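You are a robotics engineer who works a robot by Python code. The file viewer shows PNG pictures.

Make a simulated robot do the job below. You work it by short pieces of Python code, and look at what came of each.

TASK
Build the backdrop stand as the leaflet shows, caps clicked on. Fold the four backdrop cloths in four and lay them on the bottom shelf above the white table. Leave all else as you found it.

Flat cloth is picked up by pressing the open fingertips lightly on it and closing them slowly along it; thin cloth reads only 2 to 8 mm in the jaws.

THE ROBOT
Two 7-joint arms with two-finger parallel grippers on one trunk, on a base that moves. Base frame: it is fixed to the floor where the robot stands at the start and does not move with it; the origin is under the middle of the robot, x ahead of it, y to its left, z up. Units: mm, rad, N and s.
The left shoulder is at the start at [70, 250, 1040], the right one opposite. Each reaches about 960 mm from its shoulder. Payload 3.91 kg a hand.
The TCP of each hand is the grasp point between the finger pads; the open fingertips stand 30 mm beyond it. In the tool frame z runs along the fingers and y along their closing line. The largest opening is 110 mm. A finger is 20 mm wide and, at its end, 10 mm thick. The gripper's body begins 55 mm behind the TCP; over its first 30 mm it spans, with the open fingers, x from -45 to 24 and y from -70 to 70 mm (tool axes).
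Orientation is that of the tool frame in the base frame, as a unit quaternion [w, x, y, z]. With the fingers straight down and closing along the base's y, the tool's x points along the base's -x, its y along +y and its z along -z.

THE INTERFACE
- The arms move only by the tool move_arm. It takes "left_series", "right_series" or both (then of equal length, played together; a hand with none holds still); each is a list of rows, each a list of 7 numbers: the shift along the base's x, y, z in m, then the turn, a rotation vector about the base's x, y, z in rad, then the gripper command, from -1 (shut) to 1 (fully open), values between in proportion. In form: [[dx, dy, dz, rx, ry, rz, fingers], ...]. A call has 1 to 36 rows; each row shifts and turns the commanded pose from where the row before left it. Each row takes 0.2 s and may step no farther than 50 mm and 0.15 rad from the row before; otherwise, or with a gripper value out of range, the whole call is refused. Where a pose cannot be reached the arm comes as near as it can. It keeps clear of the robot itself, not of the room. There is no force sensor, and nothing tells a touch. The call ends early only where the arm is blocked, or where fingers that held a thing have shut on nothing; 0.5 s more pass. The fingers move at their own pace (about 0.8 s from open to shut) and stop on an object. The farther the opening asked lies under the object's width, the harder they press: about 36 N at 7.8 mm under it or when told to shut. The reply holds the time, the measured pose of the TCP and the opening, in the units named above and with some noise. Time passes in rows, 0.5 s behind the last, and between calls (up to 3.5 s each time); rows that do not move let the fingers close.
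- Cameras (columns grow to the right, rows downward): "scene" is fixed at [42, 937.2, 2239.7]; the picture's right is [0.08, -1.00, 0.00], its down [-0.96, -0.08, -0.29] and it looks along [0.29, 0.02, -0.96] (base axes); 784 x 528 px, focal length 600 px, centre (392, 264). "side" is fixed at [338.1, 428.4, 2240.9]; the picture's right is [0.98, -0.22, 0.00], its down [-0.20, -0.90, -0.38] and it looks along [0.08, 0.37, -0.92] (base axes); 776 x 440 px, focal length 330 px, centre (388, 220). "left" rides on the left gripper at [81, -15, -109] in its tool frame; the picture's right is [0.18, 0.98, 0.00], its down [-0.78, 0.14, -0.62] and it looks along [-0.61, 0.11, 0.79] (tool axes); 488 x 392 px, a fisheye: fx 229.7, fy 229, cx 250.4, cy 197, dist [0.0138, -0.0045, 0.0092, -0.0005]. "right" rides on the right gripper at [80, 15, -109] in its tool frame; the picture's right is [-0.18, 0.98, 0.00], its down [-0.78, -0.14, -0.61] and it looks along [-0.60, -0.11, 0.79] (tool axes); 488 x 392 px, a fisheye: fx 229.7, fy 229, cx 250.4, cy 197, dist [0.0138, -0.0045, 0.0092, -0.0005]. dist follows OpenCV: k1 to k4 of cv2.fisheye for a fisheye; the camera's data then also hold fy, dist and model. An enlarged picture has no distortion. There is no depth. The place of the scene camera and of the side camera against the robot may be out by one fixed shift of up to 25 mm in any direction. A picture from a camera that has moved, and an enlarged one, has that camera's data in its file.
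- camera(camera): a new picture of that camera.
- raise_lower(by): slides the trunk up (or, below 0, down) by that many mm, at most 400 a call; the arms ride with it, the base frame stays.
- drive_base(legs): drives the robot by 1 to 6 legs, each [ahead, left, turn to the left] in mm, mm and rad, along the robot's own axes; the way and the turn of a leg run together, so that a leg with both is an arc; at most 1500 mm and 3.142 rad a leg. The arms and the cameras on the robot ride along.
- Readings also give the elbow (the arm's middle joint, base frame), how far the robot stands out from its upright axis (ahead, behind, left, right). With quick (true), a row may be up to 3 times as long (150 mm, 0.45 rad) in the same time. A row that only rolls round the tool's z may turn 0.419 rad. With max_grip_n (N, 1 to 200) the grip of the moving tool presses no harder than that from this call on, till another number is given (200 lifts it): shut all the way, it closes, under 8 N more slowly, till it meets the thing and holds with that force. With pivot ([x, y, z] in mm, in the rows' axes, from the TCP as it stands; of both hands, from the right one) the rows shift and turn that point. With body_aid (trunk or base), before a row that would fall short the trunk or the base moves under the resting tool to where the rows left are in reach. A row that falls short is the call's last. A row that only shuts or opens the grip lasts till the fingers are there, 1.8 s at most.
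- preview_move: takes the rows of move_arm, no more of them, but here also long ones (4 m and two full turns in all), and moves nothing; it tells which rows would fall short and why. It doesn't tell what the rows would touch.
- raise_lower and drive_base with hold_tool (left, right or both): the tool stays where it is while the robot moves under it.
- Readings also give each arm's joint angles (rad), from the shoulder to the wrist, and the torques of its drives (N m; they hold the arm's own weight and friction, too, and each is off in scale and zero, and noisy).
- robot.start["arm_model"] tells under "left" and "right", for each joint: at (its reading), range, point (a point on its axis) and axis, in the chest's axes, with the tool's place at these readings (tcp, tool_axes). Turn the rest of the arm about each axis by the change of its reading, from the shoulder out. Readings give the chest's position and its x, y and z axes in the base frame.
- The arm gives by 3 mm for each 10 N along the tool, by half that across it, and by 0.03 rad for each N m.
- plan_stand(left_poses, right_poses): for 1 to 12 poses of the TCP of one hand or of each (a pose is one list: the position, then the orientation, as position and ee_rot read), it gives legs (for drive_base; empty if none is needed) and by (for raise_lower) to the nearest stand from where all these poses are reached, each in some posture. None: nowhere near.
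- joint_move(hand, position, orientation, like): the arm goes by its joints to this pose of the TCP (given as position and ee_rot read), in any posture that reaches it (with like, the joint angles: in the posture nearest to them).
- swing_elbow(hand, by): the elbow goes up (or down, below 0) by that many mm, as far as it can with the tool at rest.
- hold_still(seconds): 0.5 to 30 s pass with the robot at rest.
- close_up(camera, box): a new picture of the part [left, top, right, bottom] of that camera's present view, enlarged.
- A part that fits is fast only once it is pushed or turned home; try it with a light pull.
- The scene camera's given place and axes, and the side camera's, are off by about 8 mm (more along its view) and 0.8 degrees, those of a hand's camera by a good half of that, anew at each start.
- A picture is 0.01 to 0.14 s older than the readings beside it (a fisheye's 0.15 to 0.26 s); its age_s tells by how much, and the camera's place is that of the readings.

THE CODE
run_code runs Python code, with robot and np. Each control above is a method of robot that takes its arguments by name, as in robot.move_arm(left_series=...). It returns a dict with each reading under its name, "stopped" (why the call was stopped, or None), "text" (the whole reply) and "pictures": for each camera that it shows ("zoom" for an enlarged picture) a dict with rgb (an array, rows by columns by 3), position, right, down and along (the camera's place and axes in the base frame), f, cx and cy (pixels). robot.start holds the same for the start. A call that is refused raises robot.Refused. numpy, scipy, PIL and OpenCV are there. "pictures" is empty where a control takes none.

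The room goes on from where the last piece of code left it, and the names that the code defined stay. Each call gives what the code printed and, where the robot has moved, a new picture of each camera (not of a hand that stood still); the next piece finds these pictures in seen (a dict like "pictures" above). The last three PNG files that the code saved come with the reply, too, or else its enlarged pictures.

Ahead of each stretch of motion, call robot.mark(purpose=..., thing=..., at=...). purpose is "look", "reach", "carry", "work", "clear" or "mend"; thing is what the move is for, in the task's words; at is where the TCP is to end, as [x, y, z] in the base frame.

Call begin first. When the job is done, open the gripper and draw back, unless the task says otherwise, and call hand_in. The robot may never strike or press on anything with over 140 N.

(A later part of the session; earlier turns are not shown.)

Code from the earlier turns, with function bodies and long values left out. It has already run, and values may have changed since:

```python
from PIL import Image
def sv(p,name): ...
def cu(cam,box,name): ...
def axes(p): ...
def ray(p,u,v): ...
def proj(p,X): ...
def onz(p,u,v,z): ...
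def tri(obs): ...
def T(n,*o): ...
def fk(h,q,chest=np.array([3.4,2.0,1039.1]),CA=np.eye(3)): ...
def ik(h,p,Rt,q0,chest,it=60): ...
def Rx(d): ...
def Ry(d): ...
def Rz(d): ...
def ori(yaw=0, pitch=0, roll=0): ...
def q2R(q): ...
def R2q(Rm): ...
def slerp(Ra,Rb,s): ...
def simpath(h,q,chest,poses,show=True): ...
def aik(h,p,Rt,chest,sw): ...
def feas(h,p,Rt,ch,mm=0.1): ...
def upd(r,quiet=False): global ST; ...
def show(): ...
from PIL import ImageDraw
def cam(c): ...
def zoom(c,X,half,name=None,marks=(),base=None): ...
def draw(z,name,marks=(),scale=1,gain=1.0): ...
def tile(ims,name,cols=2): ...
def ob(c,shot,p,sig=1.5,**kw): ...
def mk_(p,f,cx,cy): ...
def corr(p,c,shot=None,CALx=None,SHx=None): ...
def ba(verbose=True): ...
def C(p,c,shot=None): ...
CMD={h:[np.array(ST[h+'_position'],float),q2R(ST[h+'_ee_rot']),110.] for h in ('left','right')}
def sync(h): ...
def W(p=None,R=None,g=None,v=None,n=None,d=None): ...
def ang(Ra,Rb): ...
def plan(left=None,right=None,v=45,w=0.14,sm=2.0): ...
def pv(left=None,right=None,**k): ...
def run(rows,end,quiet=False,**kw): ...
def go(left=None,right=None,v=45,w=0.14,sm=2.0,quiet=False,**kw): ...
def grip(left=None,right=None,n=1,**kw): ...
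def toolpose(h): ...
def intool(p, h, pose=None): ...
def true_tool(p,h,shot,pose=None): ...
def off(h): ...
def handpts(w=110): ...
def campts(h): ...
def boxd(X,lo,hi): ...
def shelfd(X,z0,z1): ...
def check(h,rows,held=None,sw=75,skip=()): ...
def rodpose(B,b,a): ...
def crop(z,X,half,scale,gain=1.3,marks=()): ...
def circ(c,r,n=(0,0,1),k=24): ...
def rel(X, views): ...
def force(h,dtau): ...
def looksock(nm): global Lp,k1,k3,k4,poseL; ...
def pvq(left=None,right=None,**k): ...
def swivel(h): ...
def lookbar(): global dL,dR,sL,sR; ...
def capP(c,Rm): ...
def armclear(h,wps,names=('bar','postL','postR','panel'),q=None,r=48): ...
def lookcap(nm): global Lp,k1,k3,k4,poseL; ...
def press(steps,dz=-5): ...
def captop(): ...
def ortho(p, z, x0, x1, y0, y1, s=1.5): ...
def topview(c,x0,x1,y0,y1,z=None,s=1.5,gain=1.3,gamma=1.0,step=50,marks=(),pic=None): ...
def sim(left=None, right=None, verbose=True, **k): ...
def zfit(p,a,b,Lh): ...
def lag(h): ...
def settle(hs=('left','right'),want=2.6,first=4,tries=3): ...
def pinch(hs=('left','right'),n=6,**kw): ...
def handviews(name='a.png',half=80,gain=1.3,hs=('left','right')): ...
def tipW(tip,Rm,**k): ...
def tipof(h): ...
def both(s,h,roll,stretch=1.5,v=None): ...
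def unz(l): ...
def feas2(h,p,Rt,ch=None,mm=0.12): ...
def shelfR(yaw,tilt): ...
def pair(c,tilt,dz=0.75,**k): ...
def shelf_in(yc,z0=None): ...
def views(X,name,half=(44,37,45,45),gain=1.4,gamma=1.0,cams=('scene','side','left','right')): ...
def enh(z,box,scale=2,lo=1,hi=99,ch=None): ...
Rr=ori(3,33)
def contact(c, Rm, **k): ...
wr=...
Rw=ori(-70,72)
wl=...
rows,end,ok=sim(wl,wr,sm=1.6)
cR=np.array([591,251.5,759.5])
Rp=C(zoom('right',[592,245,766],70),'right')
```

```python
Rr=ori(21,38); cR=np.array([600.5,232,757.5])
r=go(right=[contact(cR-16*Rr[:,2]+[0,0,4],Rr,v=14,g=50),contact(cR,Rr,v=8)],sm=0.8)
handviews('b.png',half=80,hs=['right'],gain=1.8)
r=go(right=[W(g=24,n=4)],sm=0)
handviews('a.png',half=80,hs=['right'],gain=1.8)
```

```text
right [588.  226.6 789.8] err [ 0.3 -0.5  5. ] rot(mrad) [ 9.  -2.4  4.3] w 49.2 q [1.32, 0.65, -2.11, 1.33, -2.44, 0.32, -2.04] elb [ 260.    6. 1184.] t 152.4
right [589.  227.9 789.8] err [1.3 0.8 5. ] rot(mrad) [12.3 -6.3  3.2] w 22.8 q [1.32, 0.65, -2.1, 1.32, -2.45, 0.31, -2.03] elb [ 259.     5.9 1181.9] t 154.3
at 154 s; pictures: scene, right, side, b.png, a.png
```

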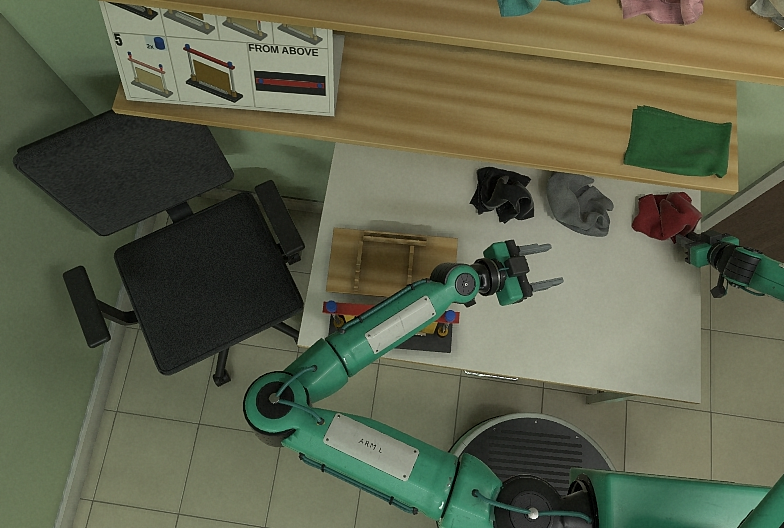

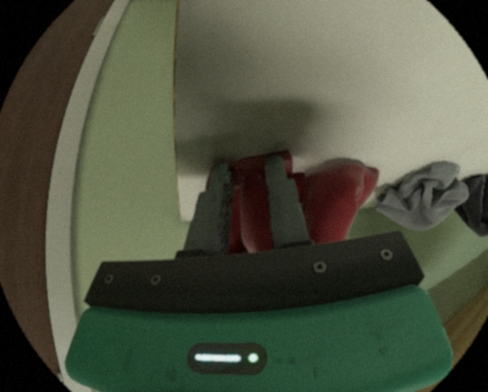

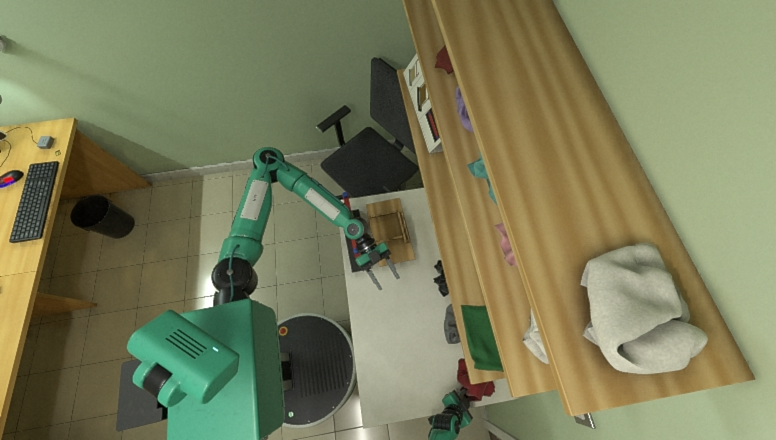

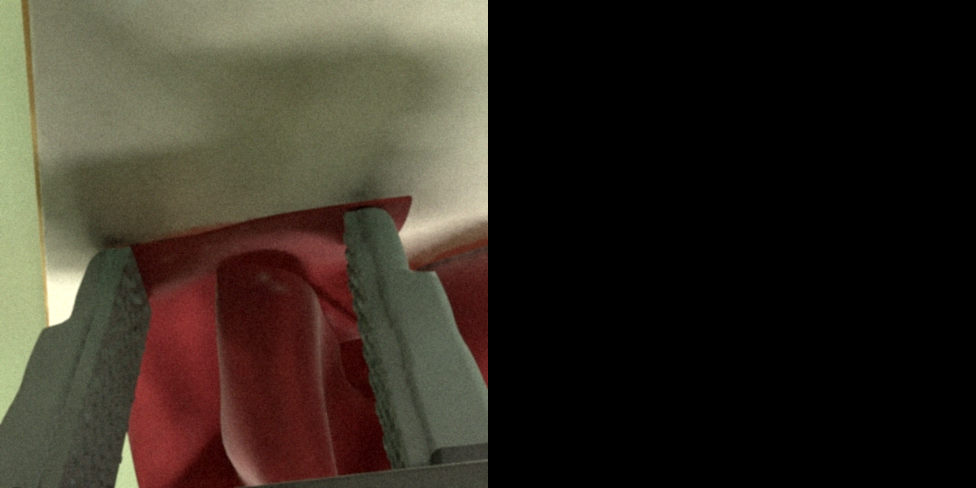

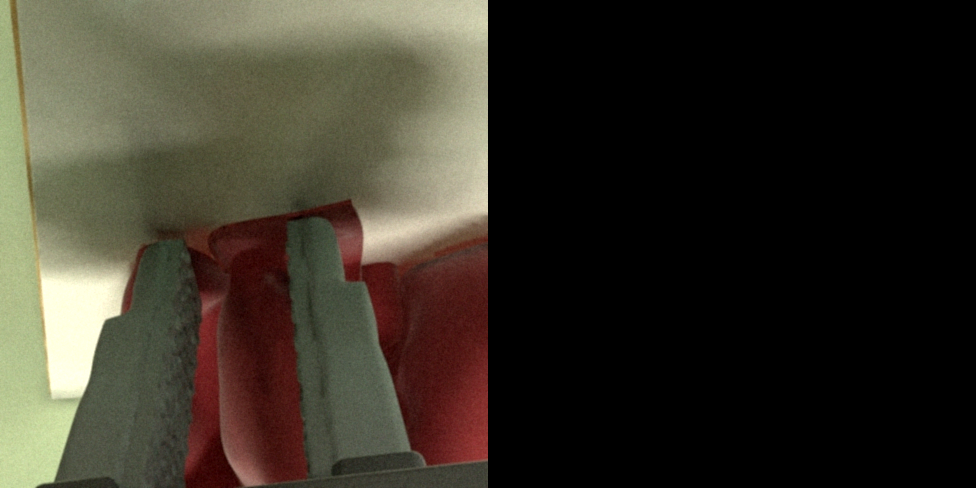

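```python
r=go(right=[W(d=[-12,-3,1.5],g=12,n=2.5),W(g=0,n=1.5),W(n=1)],sm=0)
handviews('a.png',half=80,hs=['right'],gain=1.8)
```

```text
right [577.1 223.6 789.9] err [ 1.4 -0.5  3.6] rot(mrad) [ 6.5 -2.9 -0.7] w 2.8 q [1.3, 0.68, -2.08, 1.37, -2.49, 0.35, -2.02] elb [ 250.9   -4.  1181. ] t 155.7
at 156 s; pictures: scene, right, side, a.png
```

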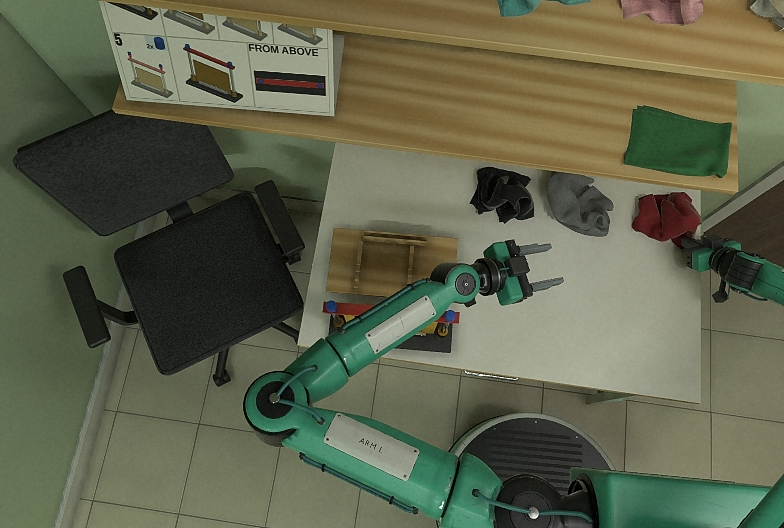

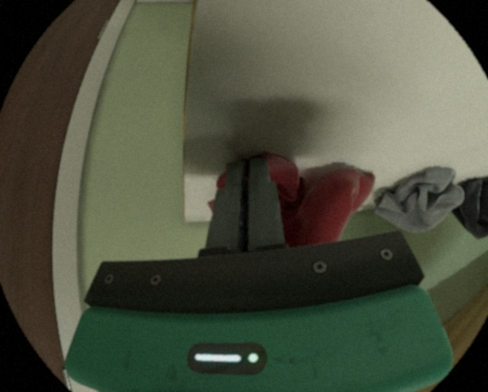

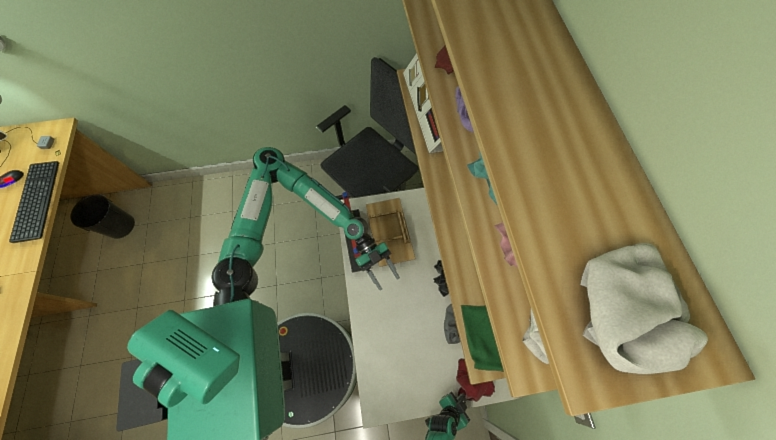

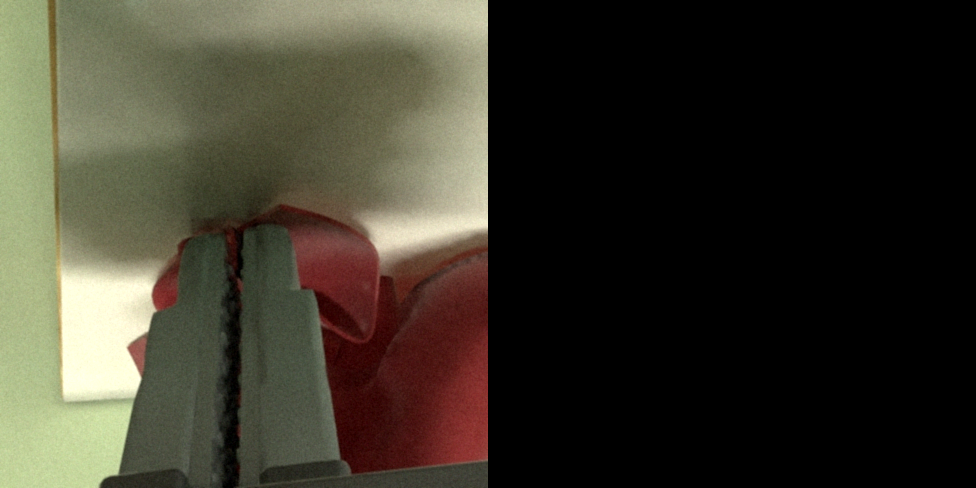

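```python
robot.mark(purpose='work',thing='red backdrop cloth, shake out by its corner',at=[400,400,1330])
wr=[W([545,245,835],v=25),W([450,320,960],ori(25,42),v=38),W([410,380,1150],ori(32,55),v=40),W([395,395,1330],ori(38,66),v=38)]
rows,end,ok=sim(None,wr,sm=1.8)
if ok:
    r=run(rows,end)
    def hang(X,name='a.png',hl=120,hs=80,gain=1.4,h='left'):
        global hS,hH,hD
        hS=C(zoom('scene',X,hs),'scene'); hH=C(zoom(h,X,hl),h); hD=C(zoom('side',X,50),'side')
        grid(hS,gain,1.3).save(name); grid(hH,gain,2).save('b.png')
    def grid(z,gain=1.4,scale=1,gamma=1.0,step=50):
        a=np.clip((np.asarray(z['rgb'])/255.)**gamma*gain,0,1)*255
        im=Image.fromarray(a.astype(np.uint8)); im=im.resize((int(im.width*scale),int(im.height*scale)),Image.BICUBIC); d=ImageDraw.Draw(im)
        for k in range(0,z['rgb'].shape[1],step): d.line([k*scale,0,k*scale,6],fill=(255,255,0)); d.text((k*scale+2,4),str(k),fill=(255,255,0))
        for k in range(step,z['rgb'].shape[0],step): d.line([0,k*scale,6,k*scale],fill=(255,255,0)); d.text((8,k*scale-5),str(k),fill=(255,255,0))
        return im
    hang([415,410,1090])
```

```text
19 rows; ik err 0.000 limit (0.16, 'right', 4, 14) {('r', 'hand', 'table'): (4, 0)}
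   every row is in reach
   right [2.03, 0.92, -1.64, 2.32, -2.13, 0.84, -2.03] [ 175.9  -72.7 1388.8]
right [ 395.6  394.9 1330.6] err [ 0.6 -0.1  0.6] rot(mrad) [-2.9  3.7  1.3] w 2.8 q [2.06, 0.92, -1.66, 2.32, -2.11, 0.83, -2.03] elb [ 171.   -73.1 1393.8] t 160.5
at 162 s; pictures: scene, right, side, a.png, b.png
```

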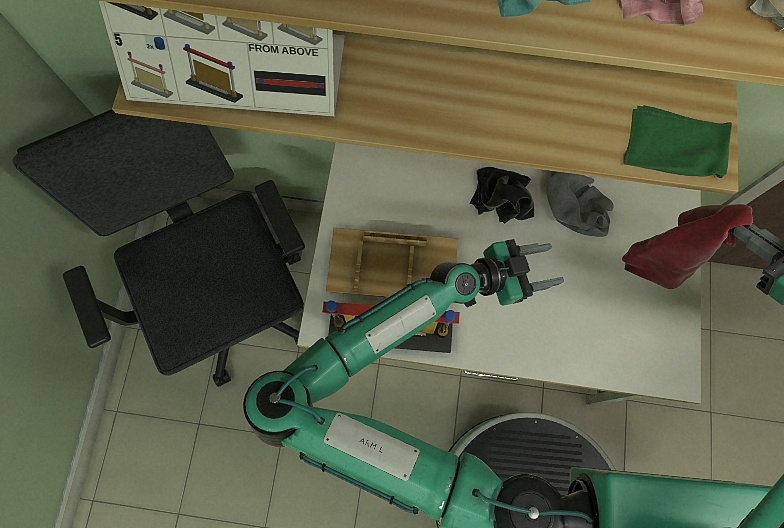

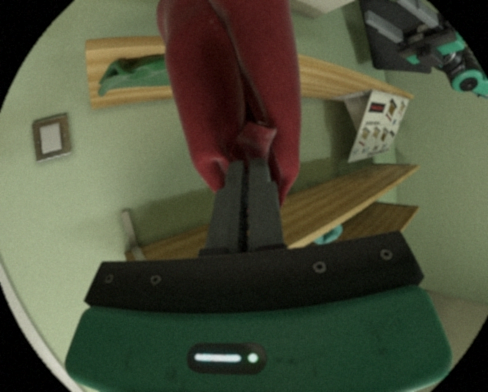

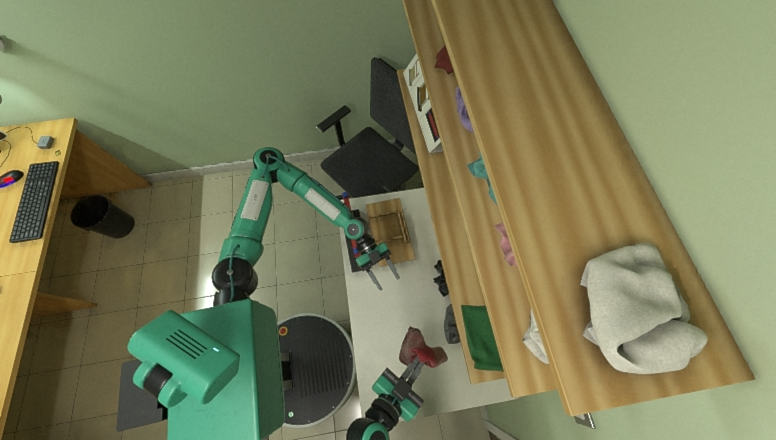

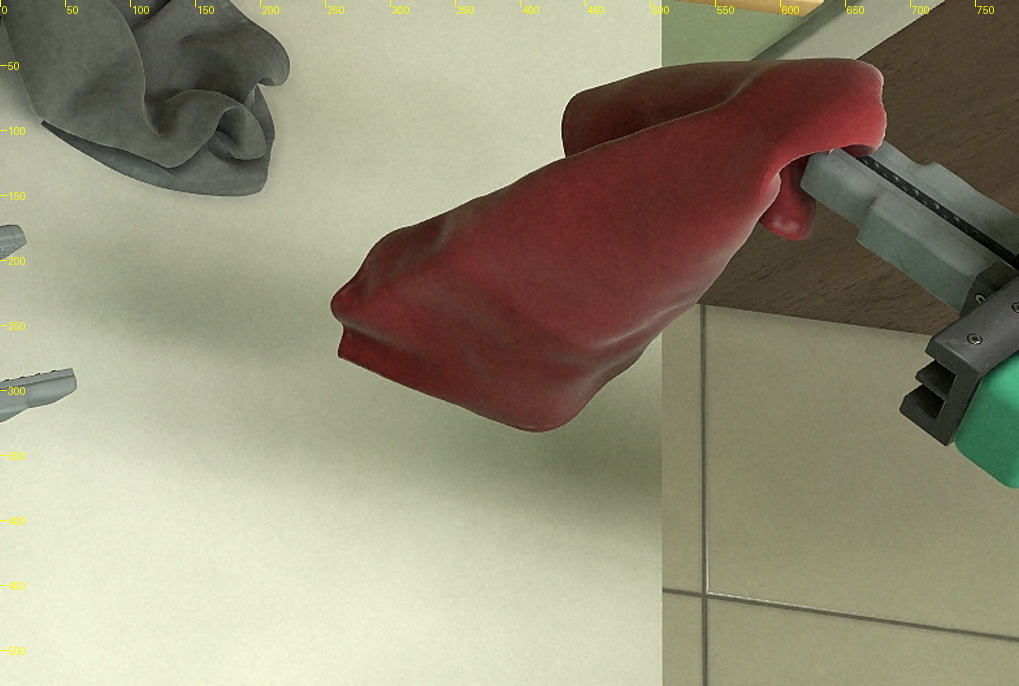

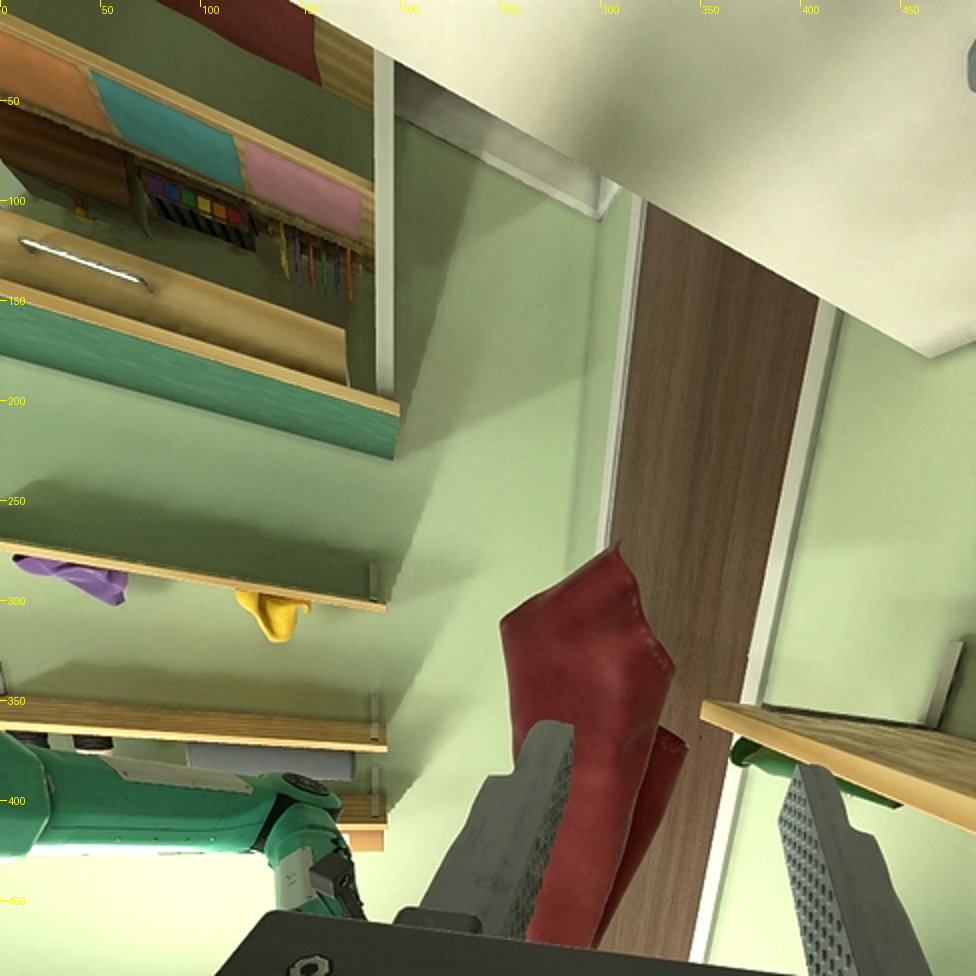

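```python
v=views([420,415,1200],'a.png',half=(75,37,75,150),gain=1.7)
enh(v['left'],(100,40,400,488),2).save('b.png')
zr=C(robot.close_up(camera='right',box=[140,0,330,220])['pictures']['zoom'],'right'); enh(zr,(0,0,488,488),2).save('c.png')
```

```text
at 163 s; pictures: a.png, b.png, c.png
```

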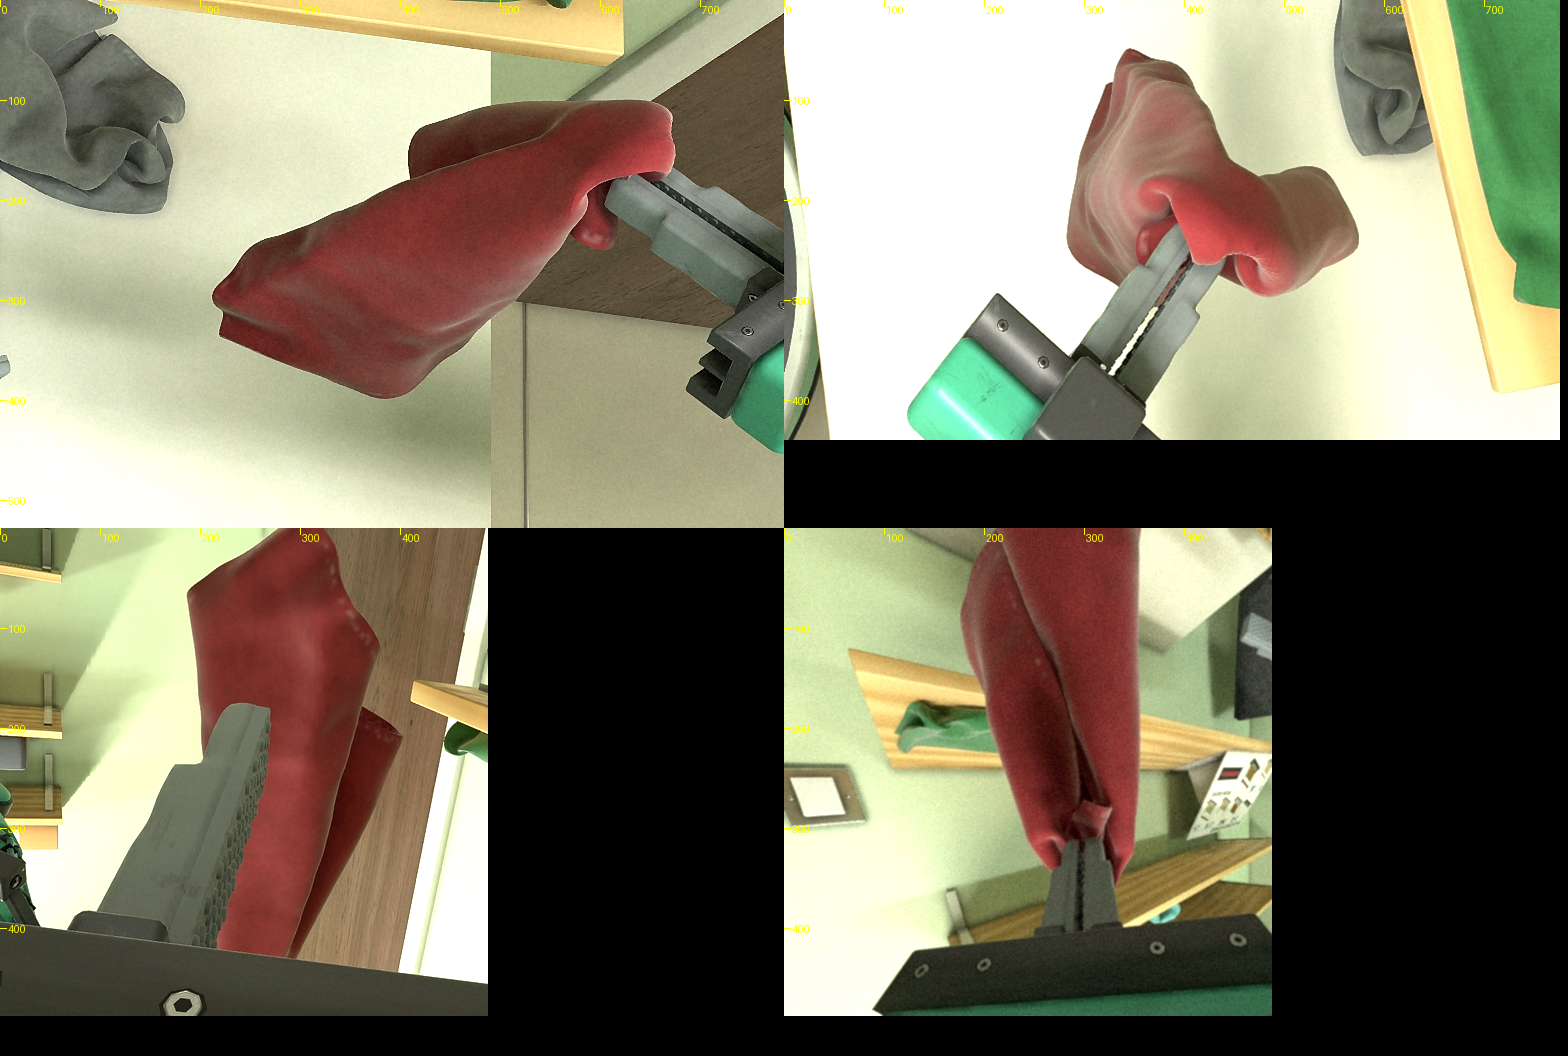

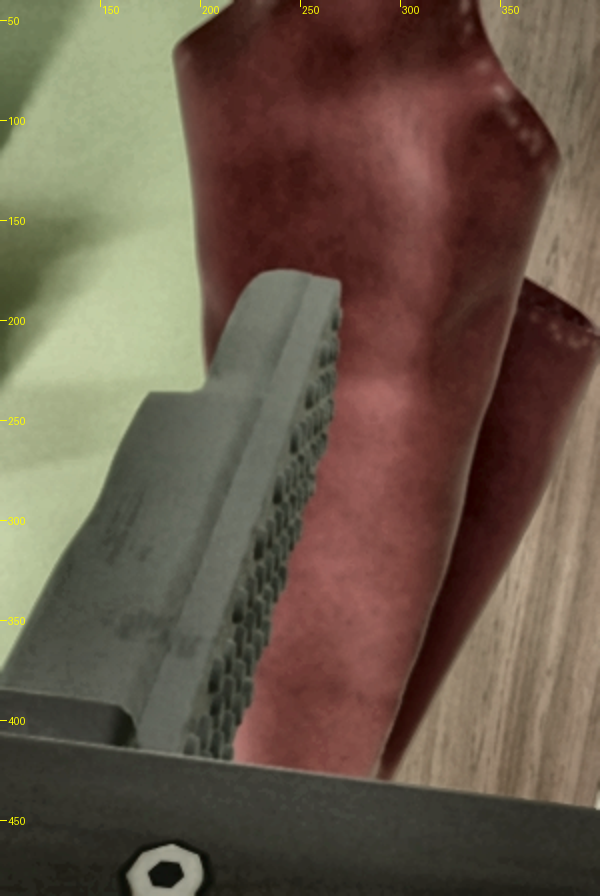

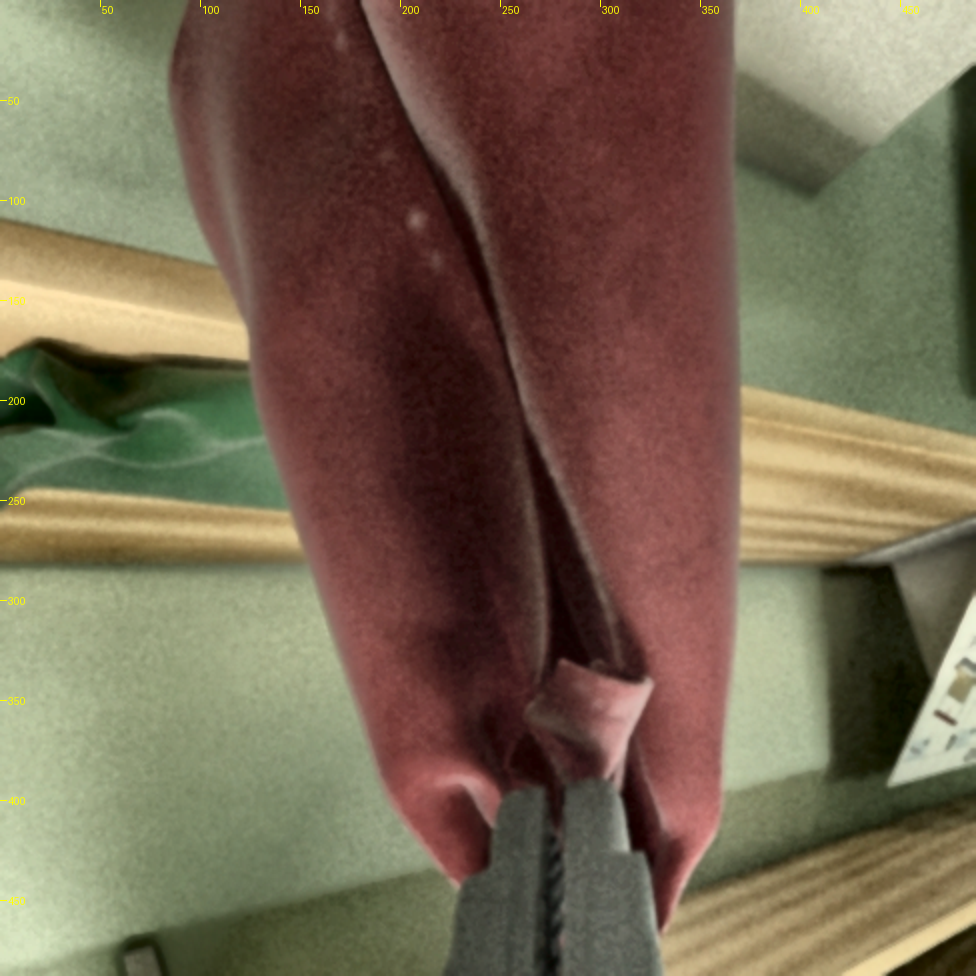

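```python
X,e=tri([(hS,255,235),(hH,309,270)]); print(X,e)
X2,e=tri([(hS,260,274),(hH,309,270)]); print(X2,e)
X3,e=tri([(hS,420,332),(hH,250,311)]); print(X3,e)
v=views(X2+[0,0,40],'a.png',half=(44,37,45,150),gain=1.7,cams=('scene','side','left'))
enh(v['left'],(0,0,488,488),2).save('b.png')
```

```text
[ 418.3  493.9 1049.2] [8.9, 8.9]
[ 406.4  492.4 1046.8] [3.3, 3.3]
[ 363.7  416.6 1094.3] [2.6, 2.6]
at 163 s; pictures: a.png, b.png
```

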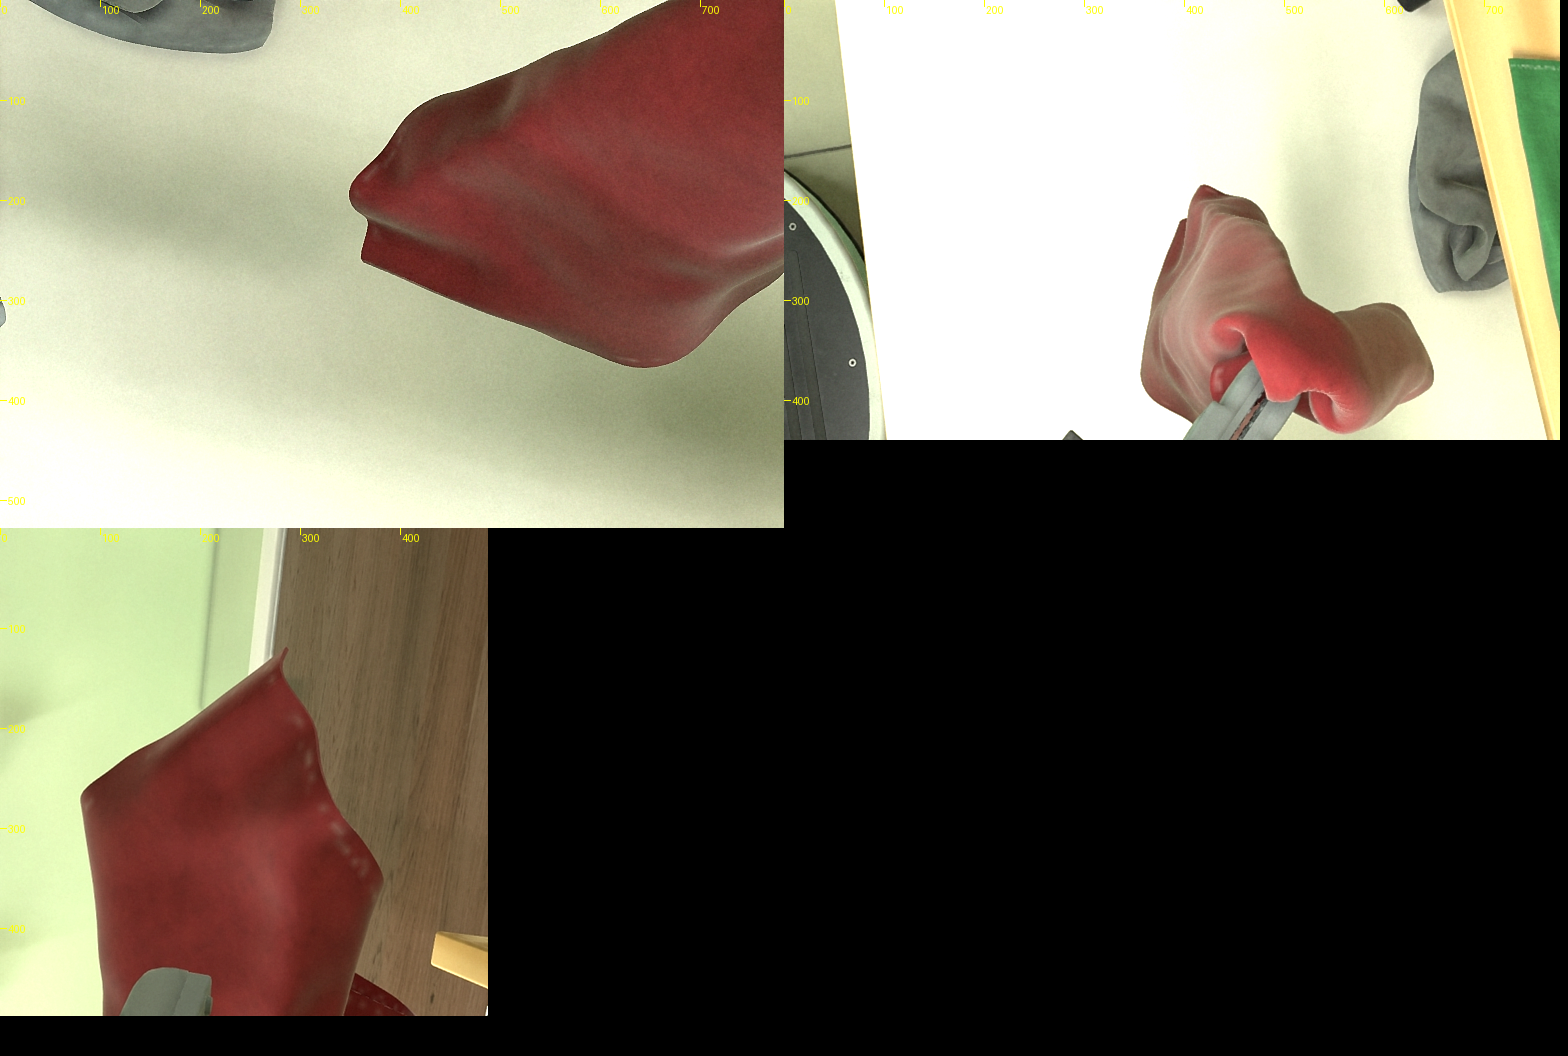

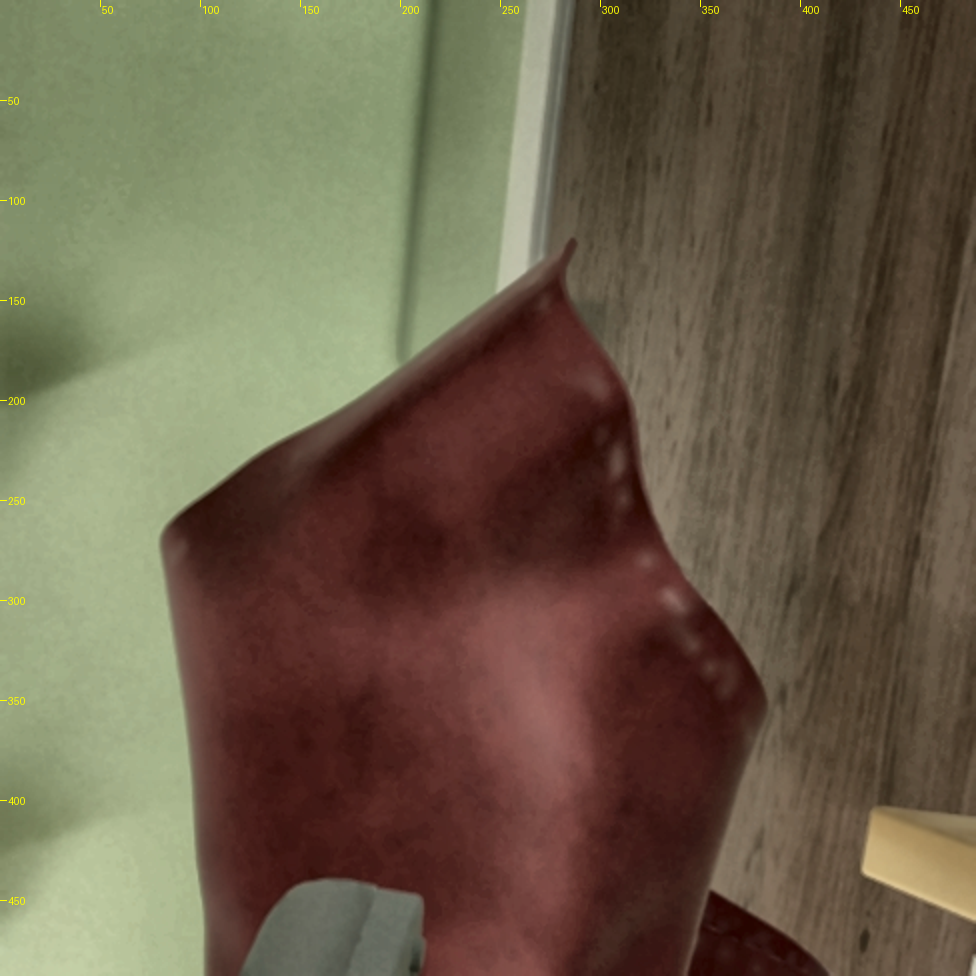

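```python
C0,e=tri([(v['scene'],362,260),(v['side'],401,219),(v['left'],286,120)]); print(C0,e)
print(tri([(v['scene'],349,192),(v['side'],420,185),(v['left'],313,197)]))
print(tri([(v['scene'],640,367),(v['side'],357,380),(v['left'],81,268)]))
print(tri([(v['scene'],440,95),(v['side'],468,202),(v['left'],383,350)]))
print(tri([(v['scene'],368,220),(v['left'],281,142)]))
```

```text
[ 409.2  496.  1046.9] [1.4, 2.6, 1.5]
(array([ 421.5,  508.3, 1067. ]), [4.3, 4.8, 7.6])
(array([ 365.5,  421.8, 1094. ]), [1.2, 1.1, 0.6])
(array([ 447.2,  492.5, 1103.9]), [3.4, 3.0, 1.6])
(array([ 414.3,  493.7, 1053.1]), [6.6, 6.6])
at 163 s; pictures: none, as the robot has not moved
```

```python
robot.mark(purpose='reach',thing='red backdrop cloth, lowest corner',at=[414,506,1066])
Rl=ori(-110,75); G=np.array([410,493,1062.])
rows,end,ok=sim([W([420,610,1095],ori(-95,74),50),W(G-62*Rl[:,2],Rl,46)],None,sm=1.5)
if ok:
    r=run(rows,end)
    v=views(G,'a.png',half=(44,37,70,150),gain=1.7,cams=('scene','side','left'))
    print(proj(v['left'],C0),proj(v['scene'],C0))
```

```text
7 rows; ik err 0.000 limit (0.17, 'left', 5, 5) {('l', 'hand', 'shelf1'): (34, 6)}
   every row is in reach
   left [1.26, 0.73, -1.51, 1.59, 2.69, -1.04, -1.58] [ 240.7  986.8 1184.1]
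left [ 430.8  549.5 1079.2] err [0.3 0.2 1.2] rot(mrad) [-2.   0.5  1.3] w 46.3 q [1.14, 0.73, -1.33, 1.61, 2.55, -1.08, -1.48] elb [ 229.9  985.9 1150. ] t 165.9
[244.7 212. ] [387.9 245.8]
at 166 s; pictures: scene, left, side, a.png
```

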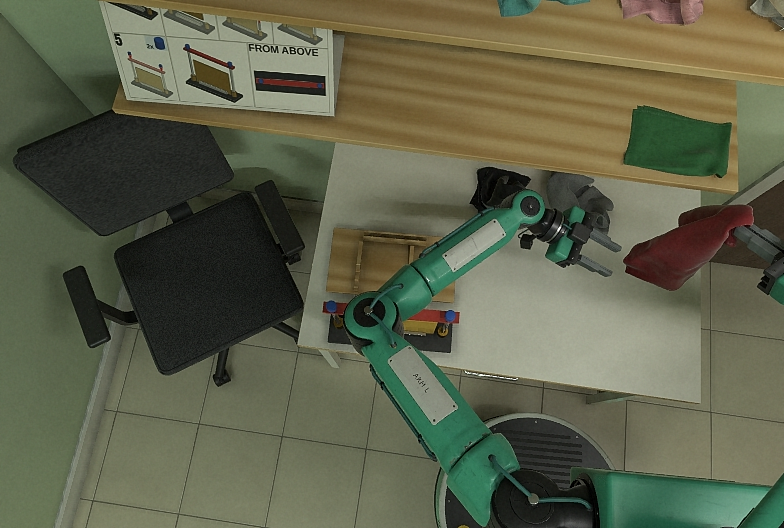

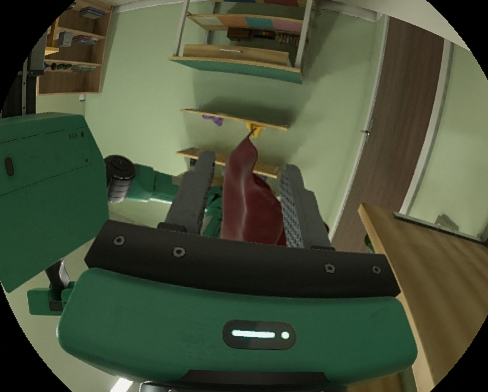

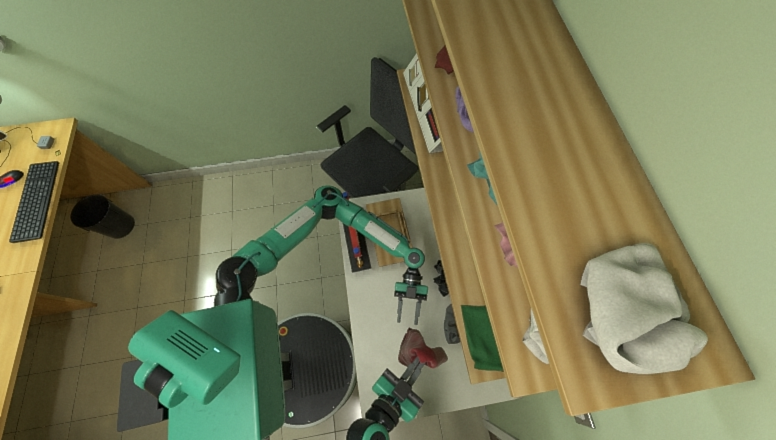

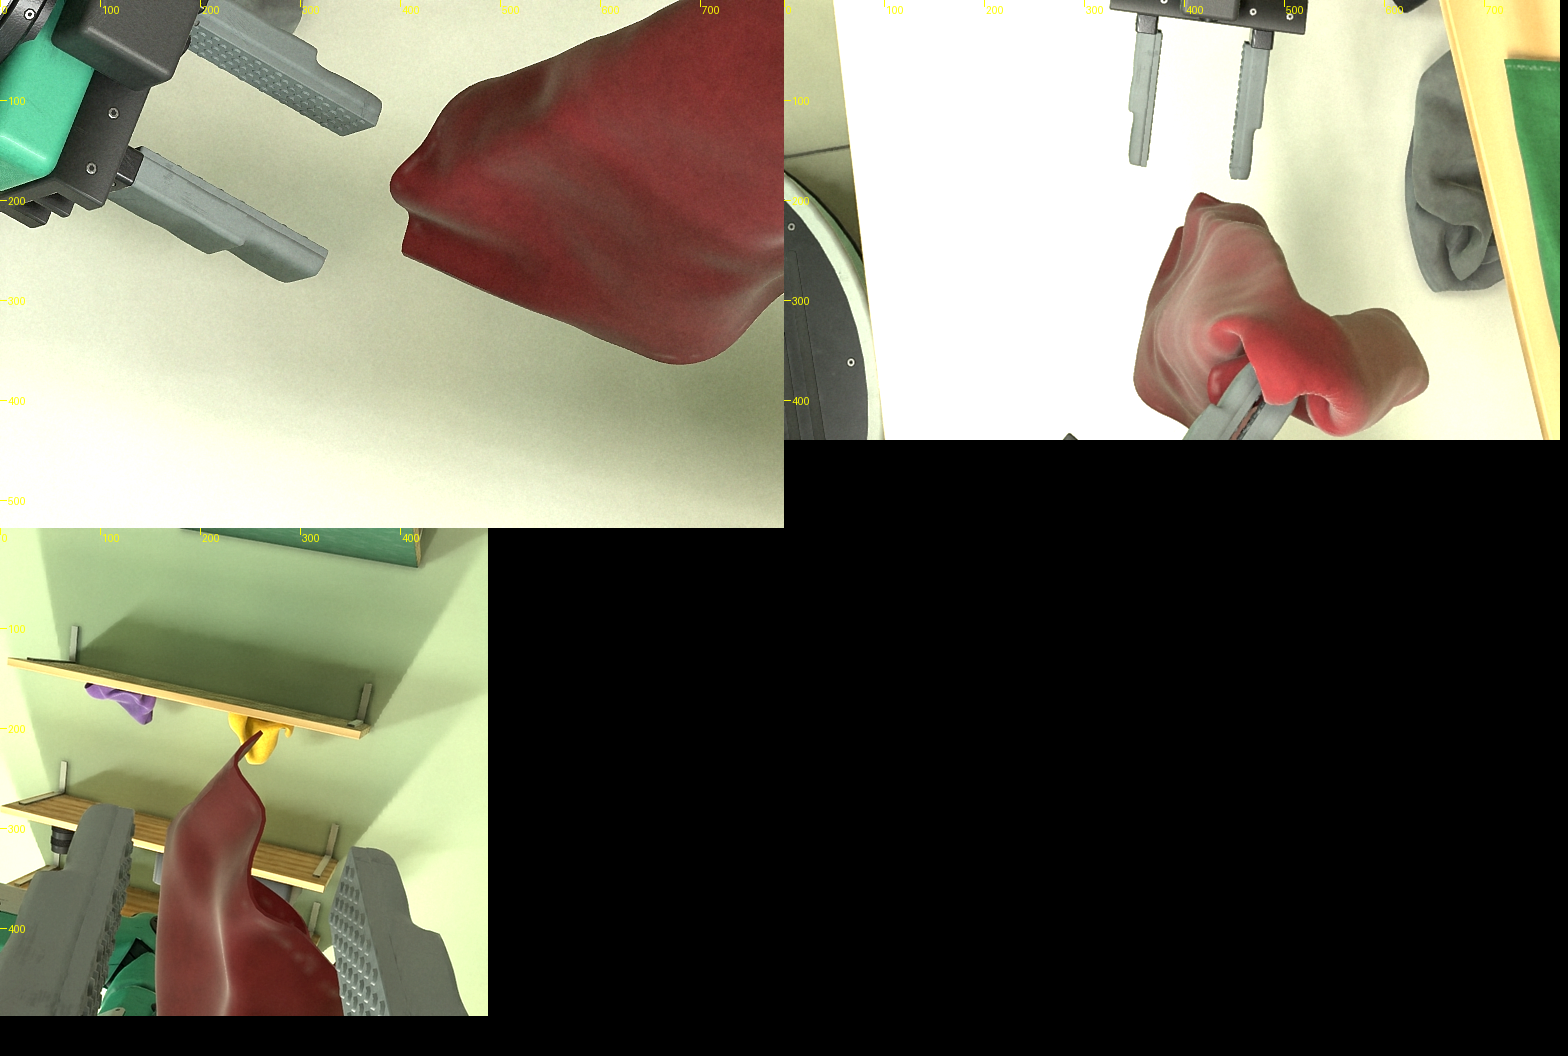

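```python
print(tri([(v['scene'],402,252),(v['left'],262,203)]))
r=go([W(G-16*Rl[:,2]+[0,0,-3],Rl,40,v=18)],sm=1.0)
handviews('b.png',half=70,hs=['left'],gain=1.6)
r=grip(left=0)
handviews('a.png',half=70,hs=['left'],gain=1.6)
```

```text
(array([ 410. ,  489.6, 1044. ]), [1.6, 1.6])
left [ 415.9  507.2 1063.2] err [ 0.6 -0.3  0.1] rot(mrad) [-1.7 -2.7  2.1] w 40.3 q [1.1, 0.66, -1.32, 1.64, 2.48, -1.0, -1.43] elb [ 237.8  965.1 1130.1] t 167.3
left [ 416.1  507.1 1063.3] err [ 0.8 -0.4  0.2] rot(mrad) [-2.   0.5  1.3] w 1.9 q [1.1, 0.66, -1.32, 1.64, 2.48, -1.0, -1.43] elb [ 237.8  965.1 1130.1] t 168.1
at 169 s; pictures: scene, left, side, b.png, a.png
```

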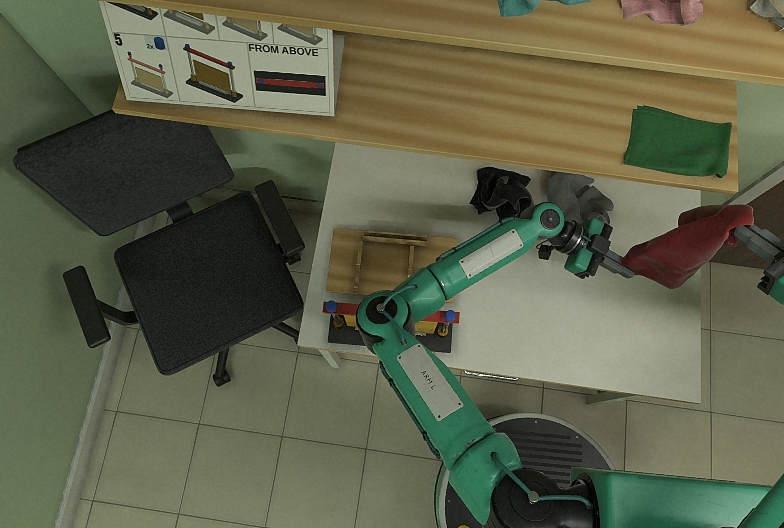

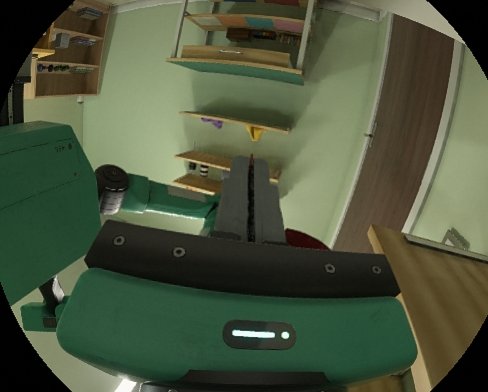

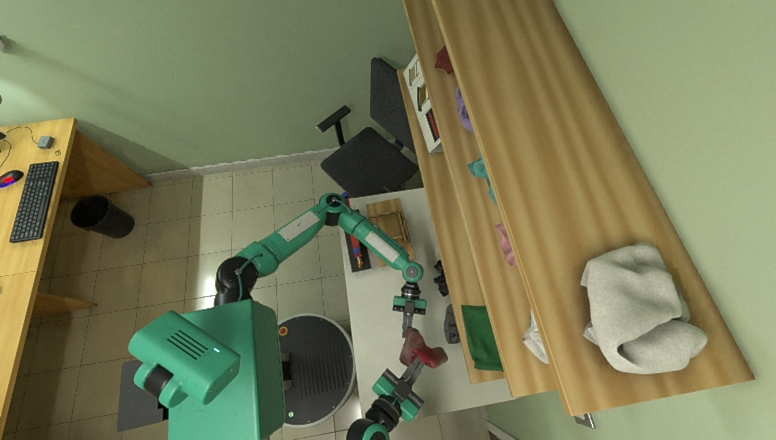

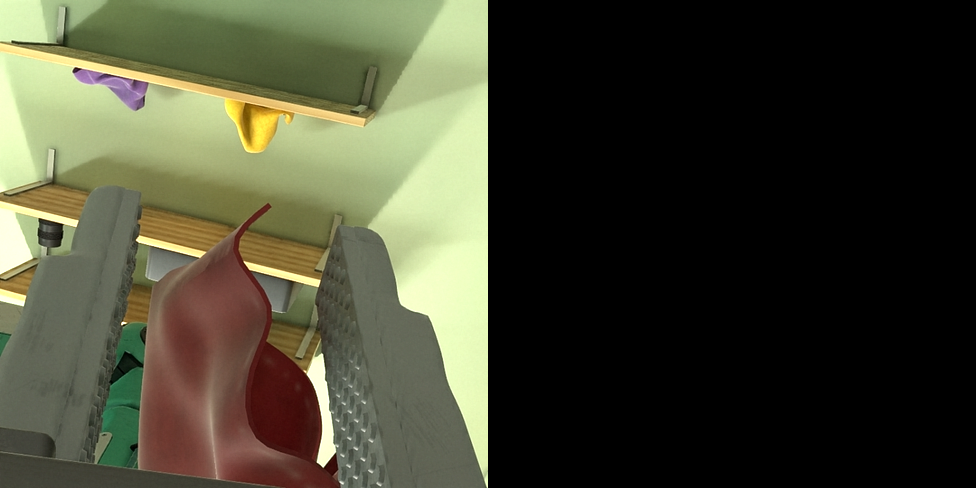

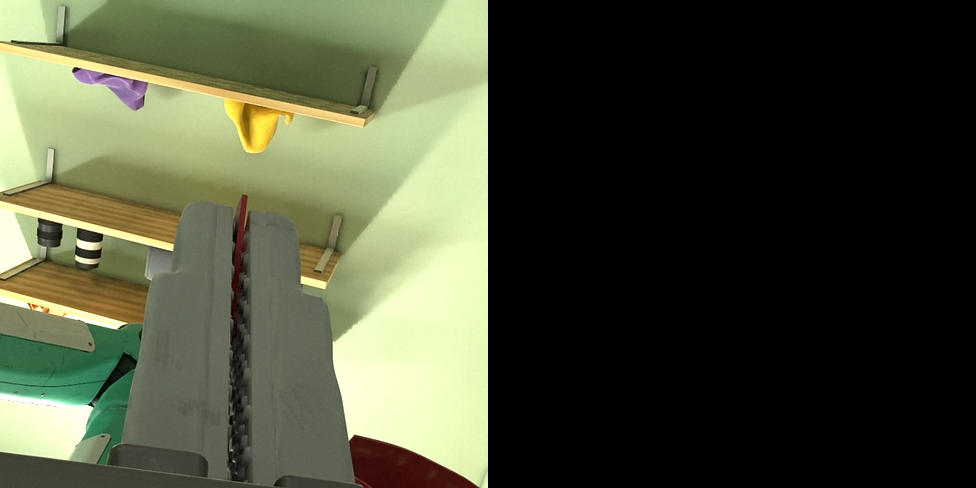

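```python
robot.mark(purpose='work',thing='red backdrop cloth, hang by one corner',at=[400,530,1285])
wl=[W([410,545,1180],ori(-100,52)),W([400,540,1270],ori(-95,32))]
wr=[W([390,345,1260],ori(48,66)),W([385,335,1150],ori(58,66))]
rows,end,ok=sim(wl,wr,sm=1.5)
if ok:
    r=run(rows,end,quiet=True)
    r=grip(right=50,quiet=True)
    rows,end,ok=sim([W([400,535,1290],ori(-95,30))],[W([355,265,1075],ori(68,74),g=50,v=32)],sm=1.5)
    if ok: r=run(rows,end)
    v=views([400,515,1060],'a.png',half=(85,45,150,130),gain=1.6)
```

```text
8 rows; ik err 0.000 limit (0.16, 'right', 4, 2) {}
   every row is in reach
   left [1.87, 0.69, -1.54, 1.84, 2.12, -1.22, -0.51] [ 251.9  970.7 1372.3]
   right [1.8, 1.17, -1.99, 2.3, -2.07, 0.23, -2.68] [ 116.5 -128.4 1305.8]
5 rows; ik err 0.000 limit (0.02, 'right', 3, 2) {}
   every row is in reach
   left [1.92, 0.66, -1.54, 1.81, 2.14, -1.27, -0.49] [ 254.2  959.9 1388.2]
   right [2.01, 1.25, -2.55, 2.17, -2.63, -0.35, -2.4] [  77.2 -143.5 1317.9]
left [ 400.6  535.2 1290.8] err [0.6 0.2 0.8] rot(mrad) [ 1.   0.1 -5. ] w 1.9 q [1.92, 0.65, -1.54, 1.82, 2.14, -1.27, -0.48] elb [ 254.   962.1 1388.9] t 174.9
right [ 355.   265.1 1075.3] err [0.  0.1 0.3] rot(mrad) [5.  3.1 0.4] w 49.7 q [2.04, 1.24, -2.57, 2.17, -2.62, -0.36, -2.41] elb [  74.1 -141.  1322.1] t 174.9
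at 177 s; pictures: scene, right, left, side, a.png
```

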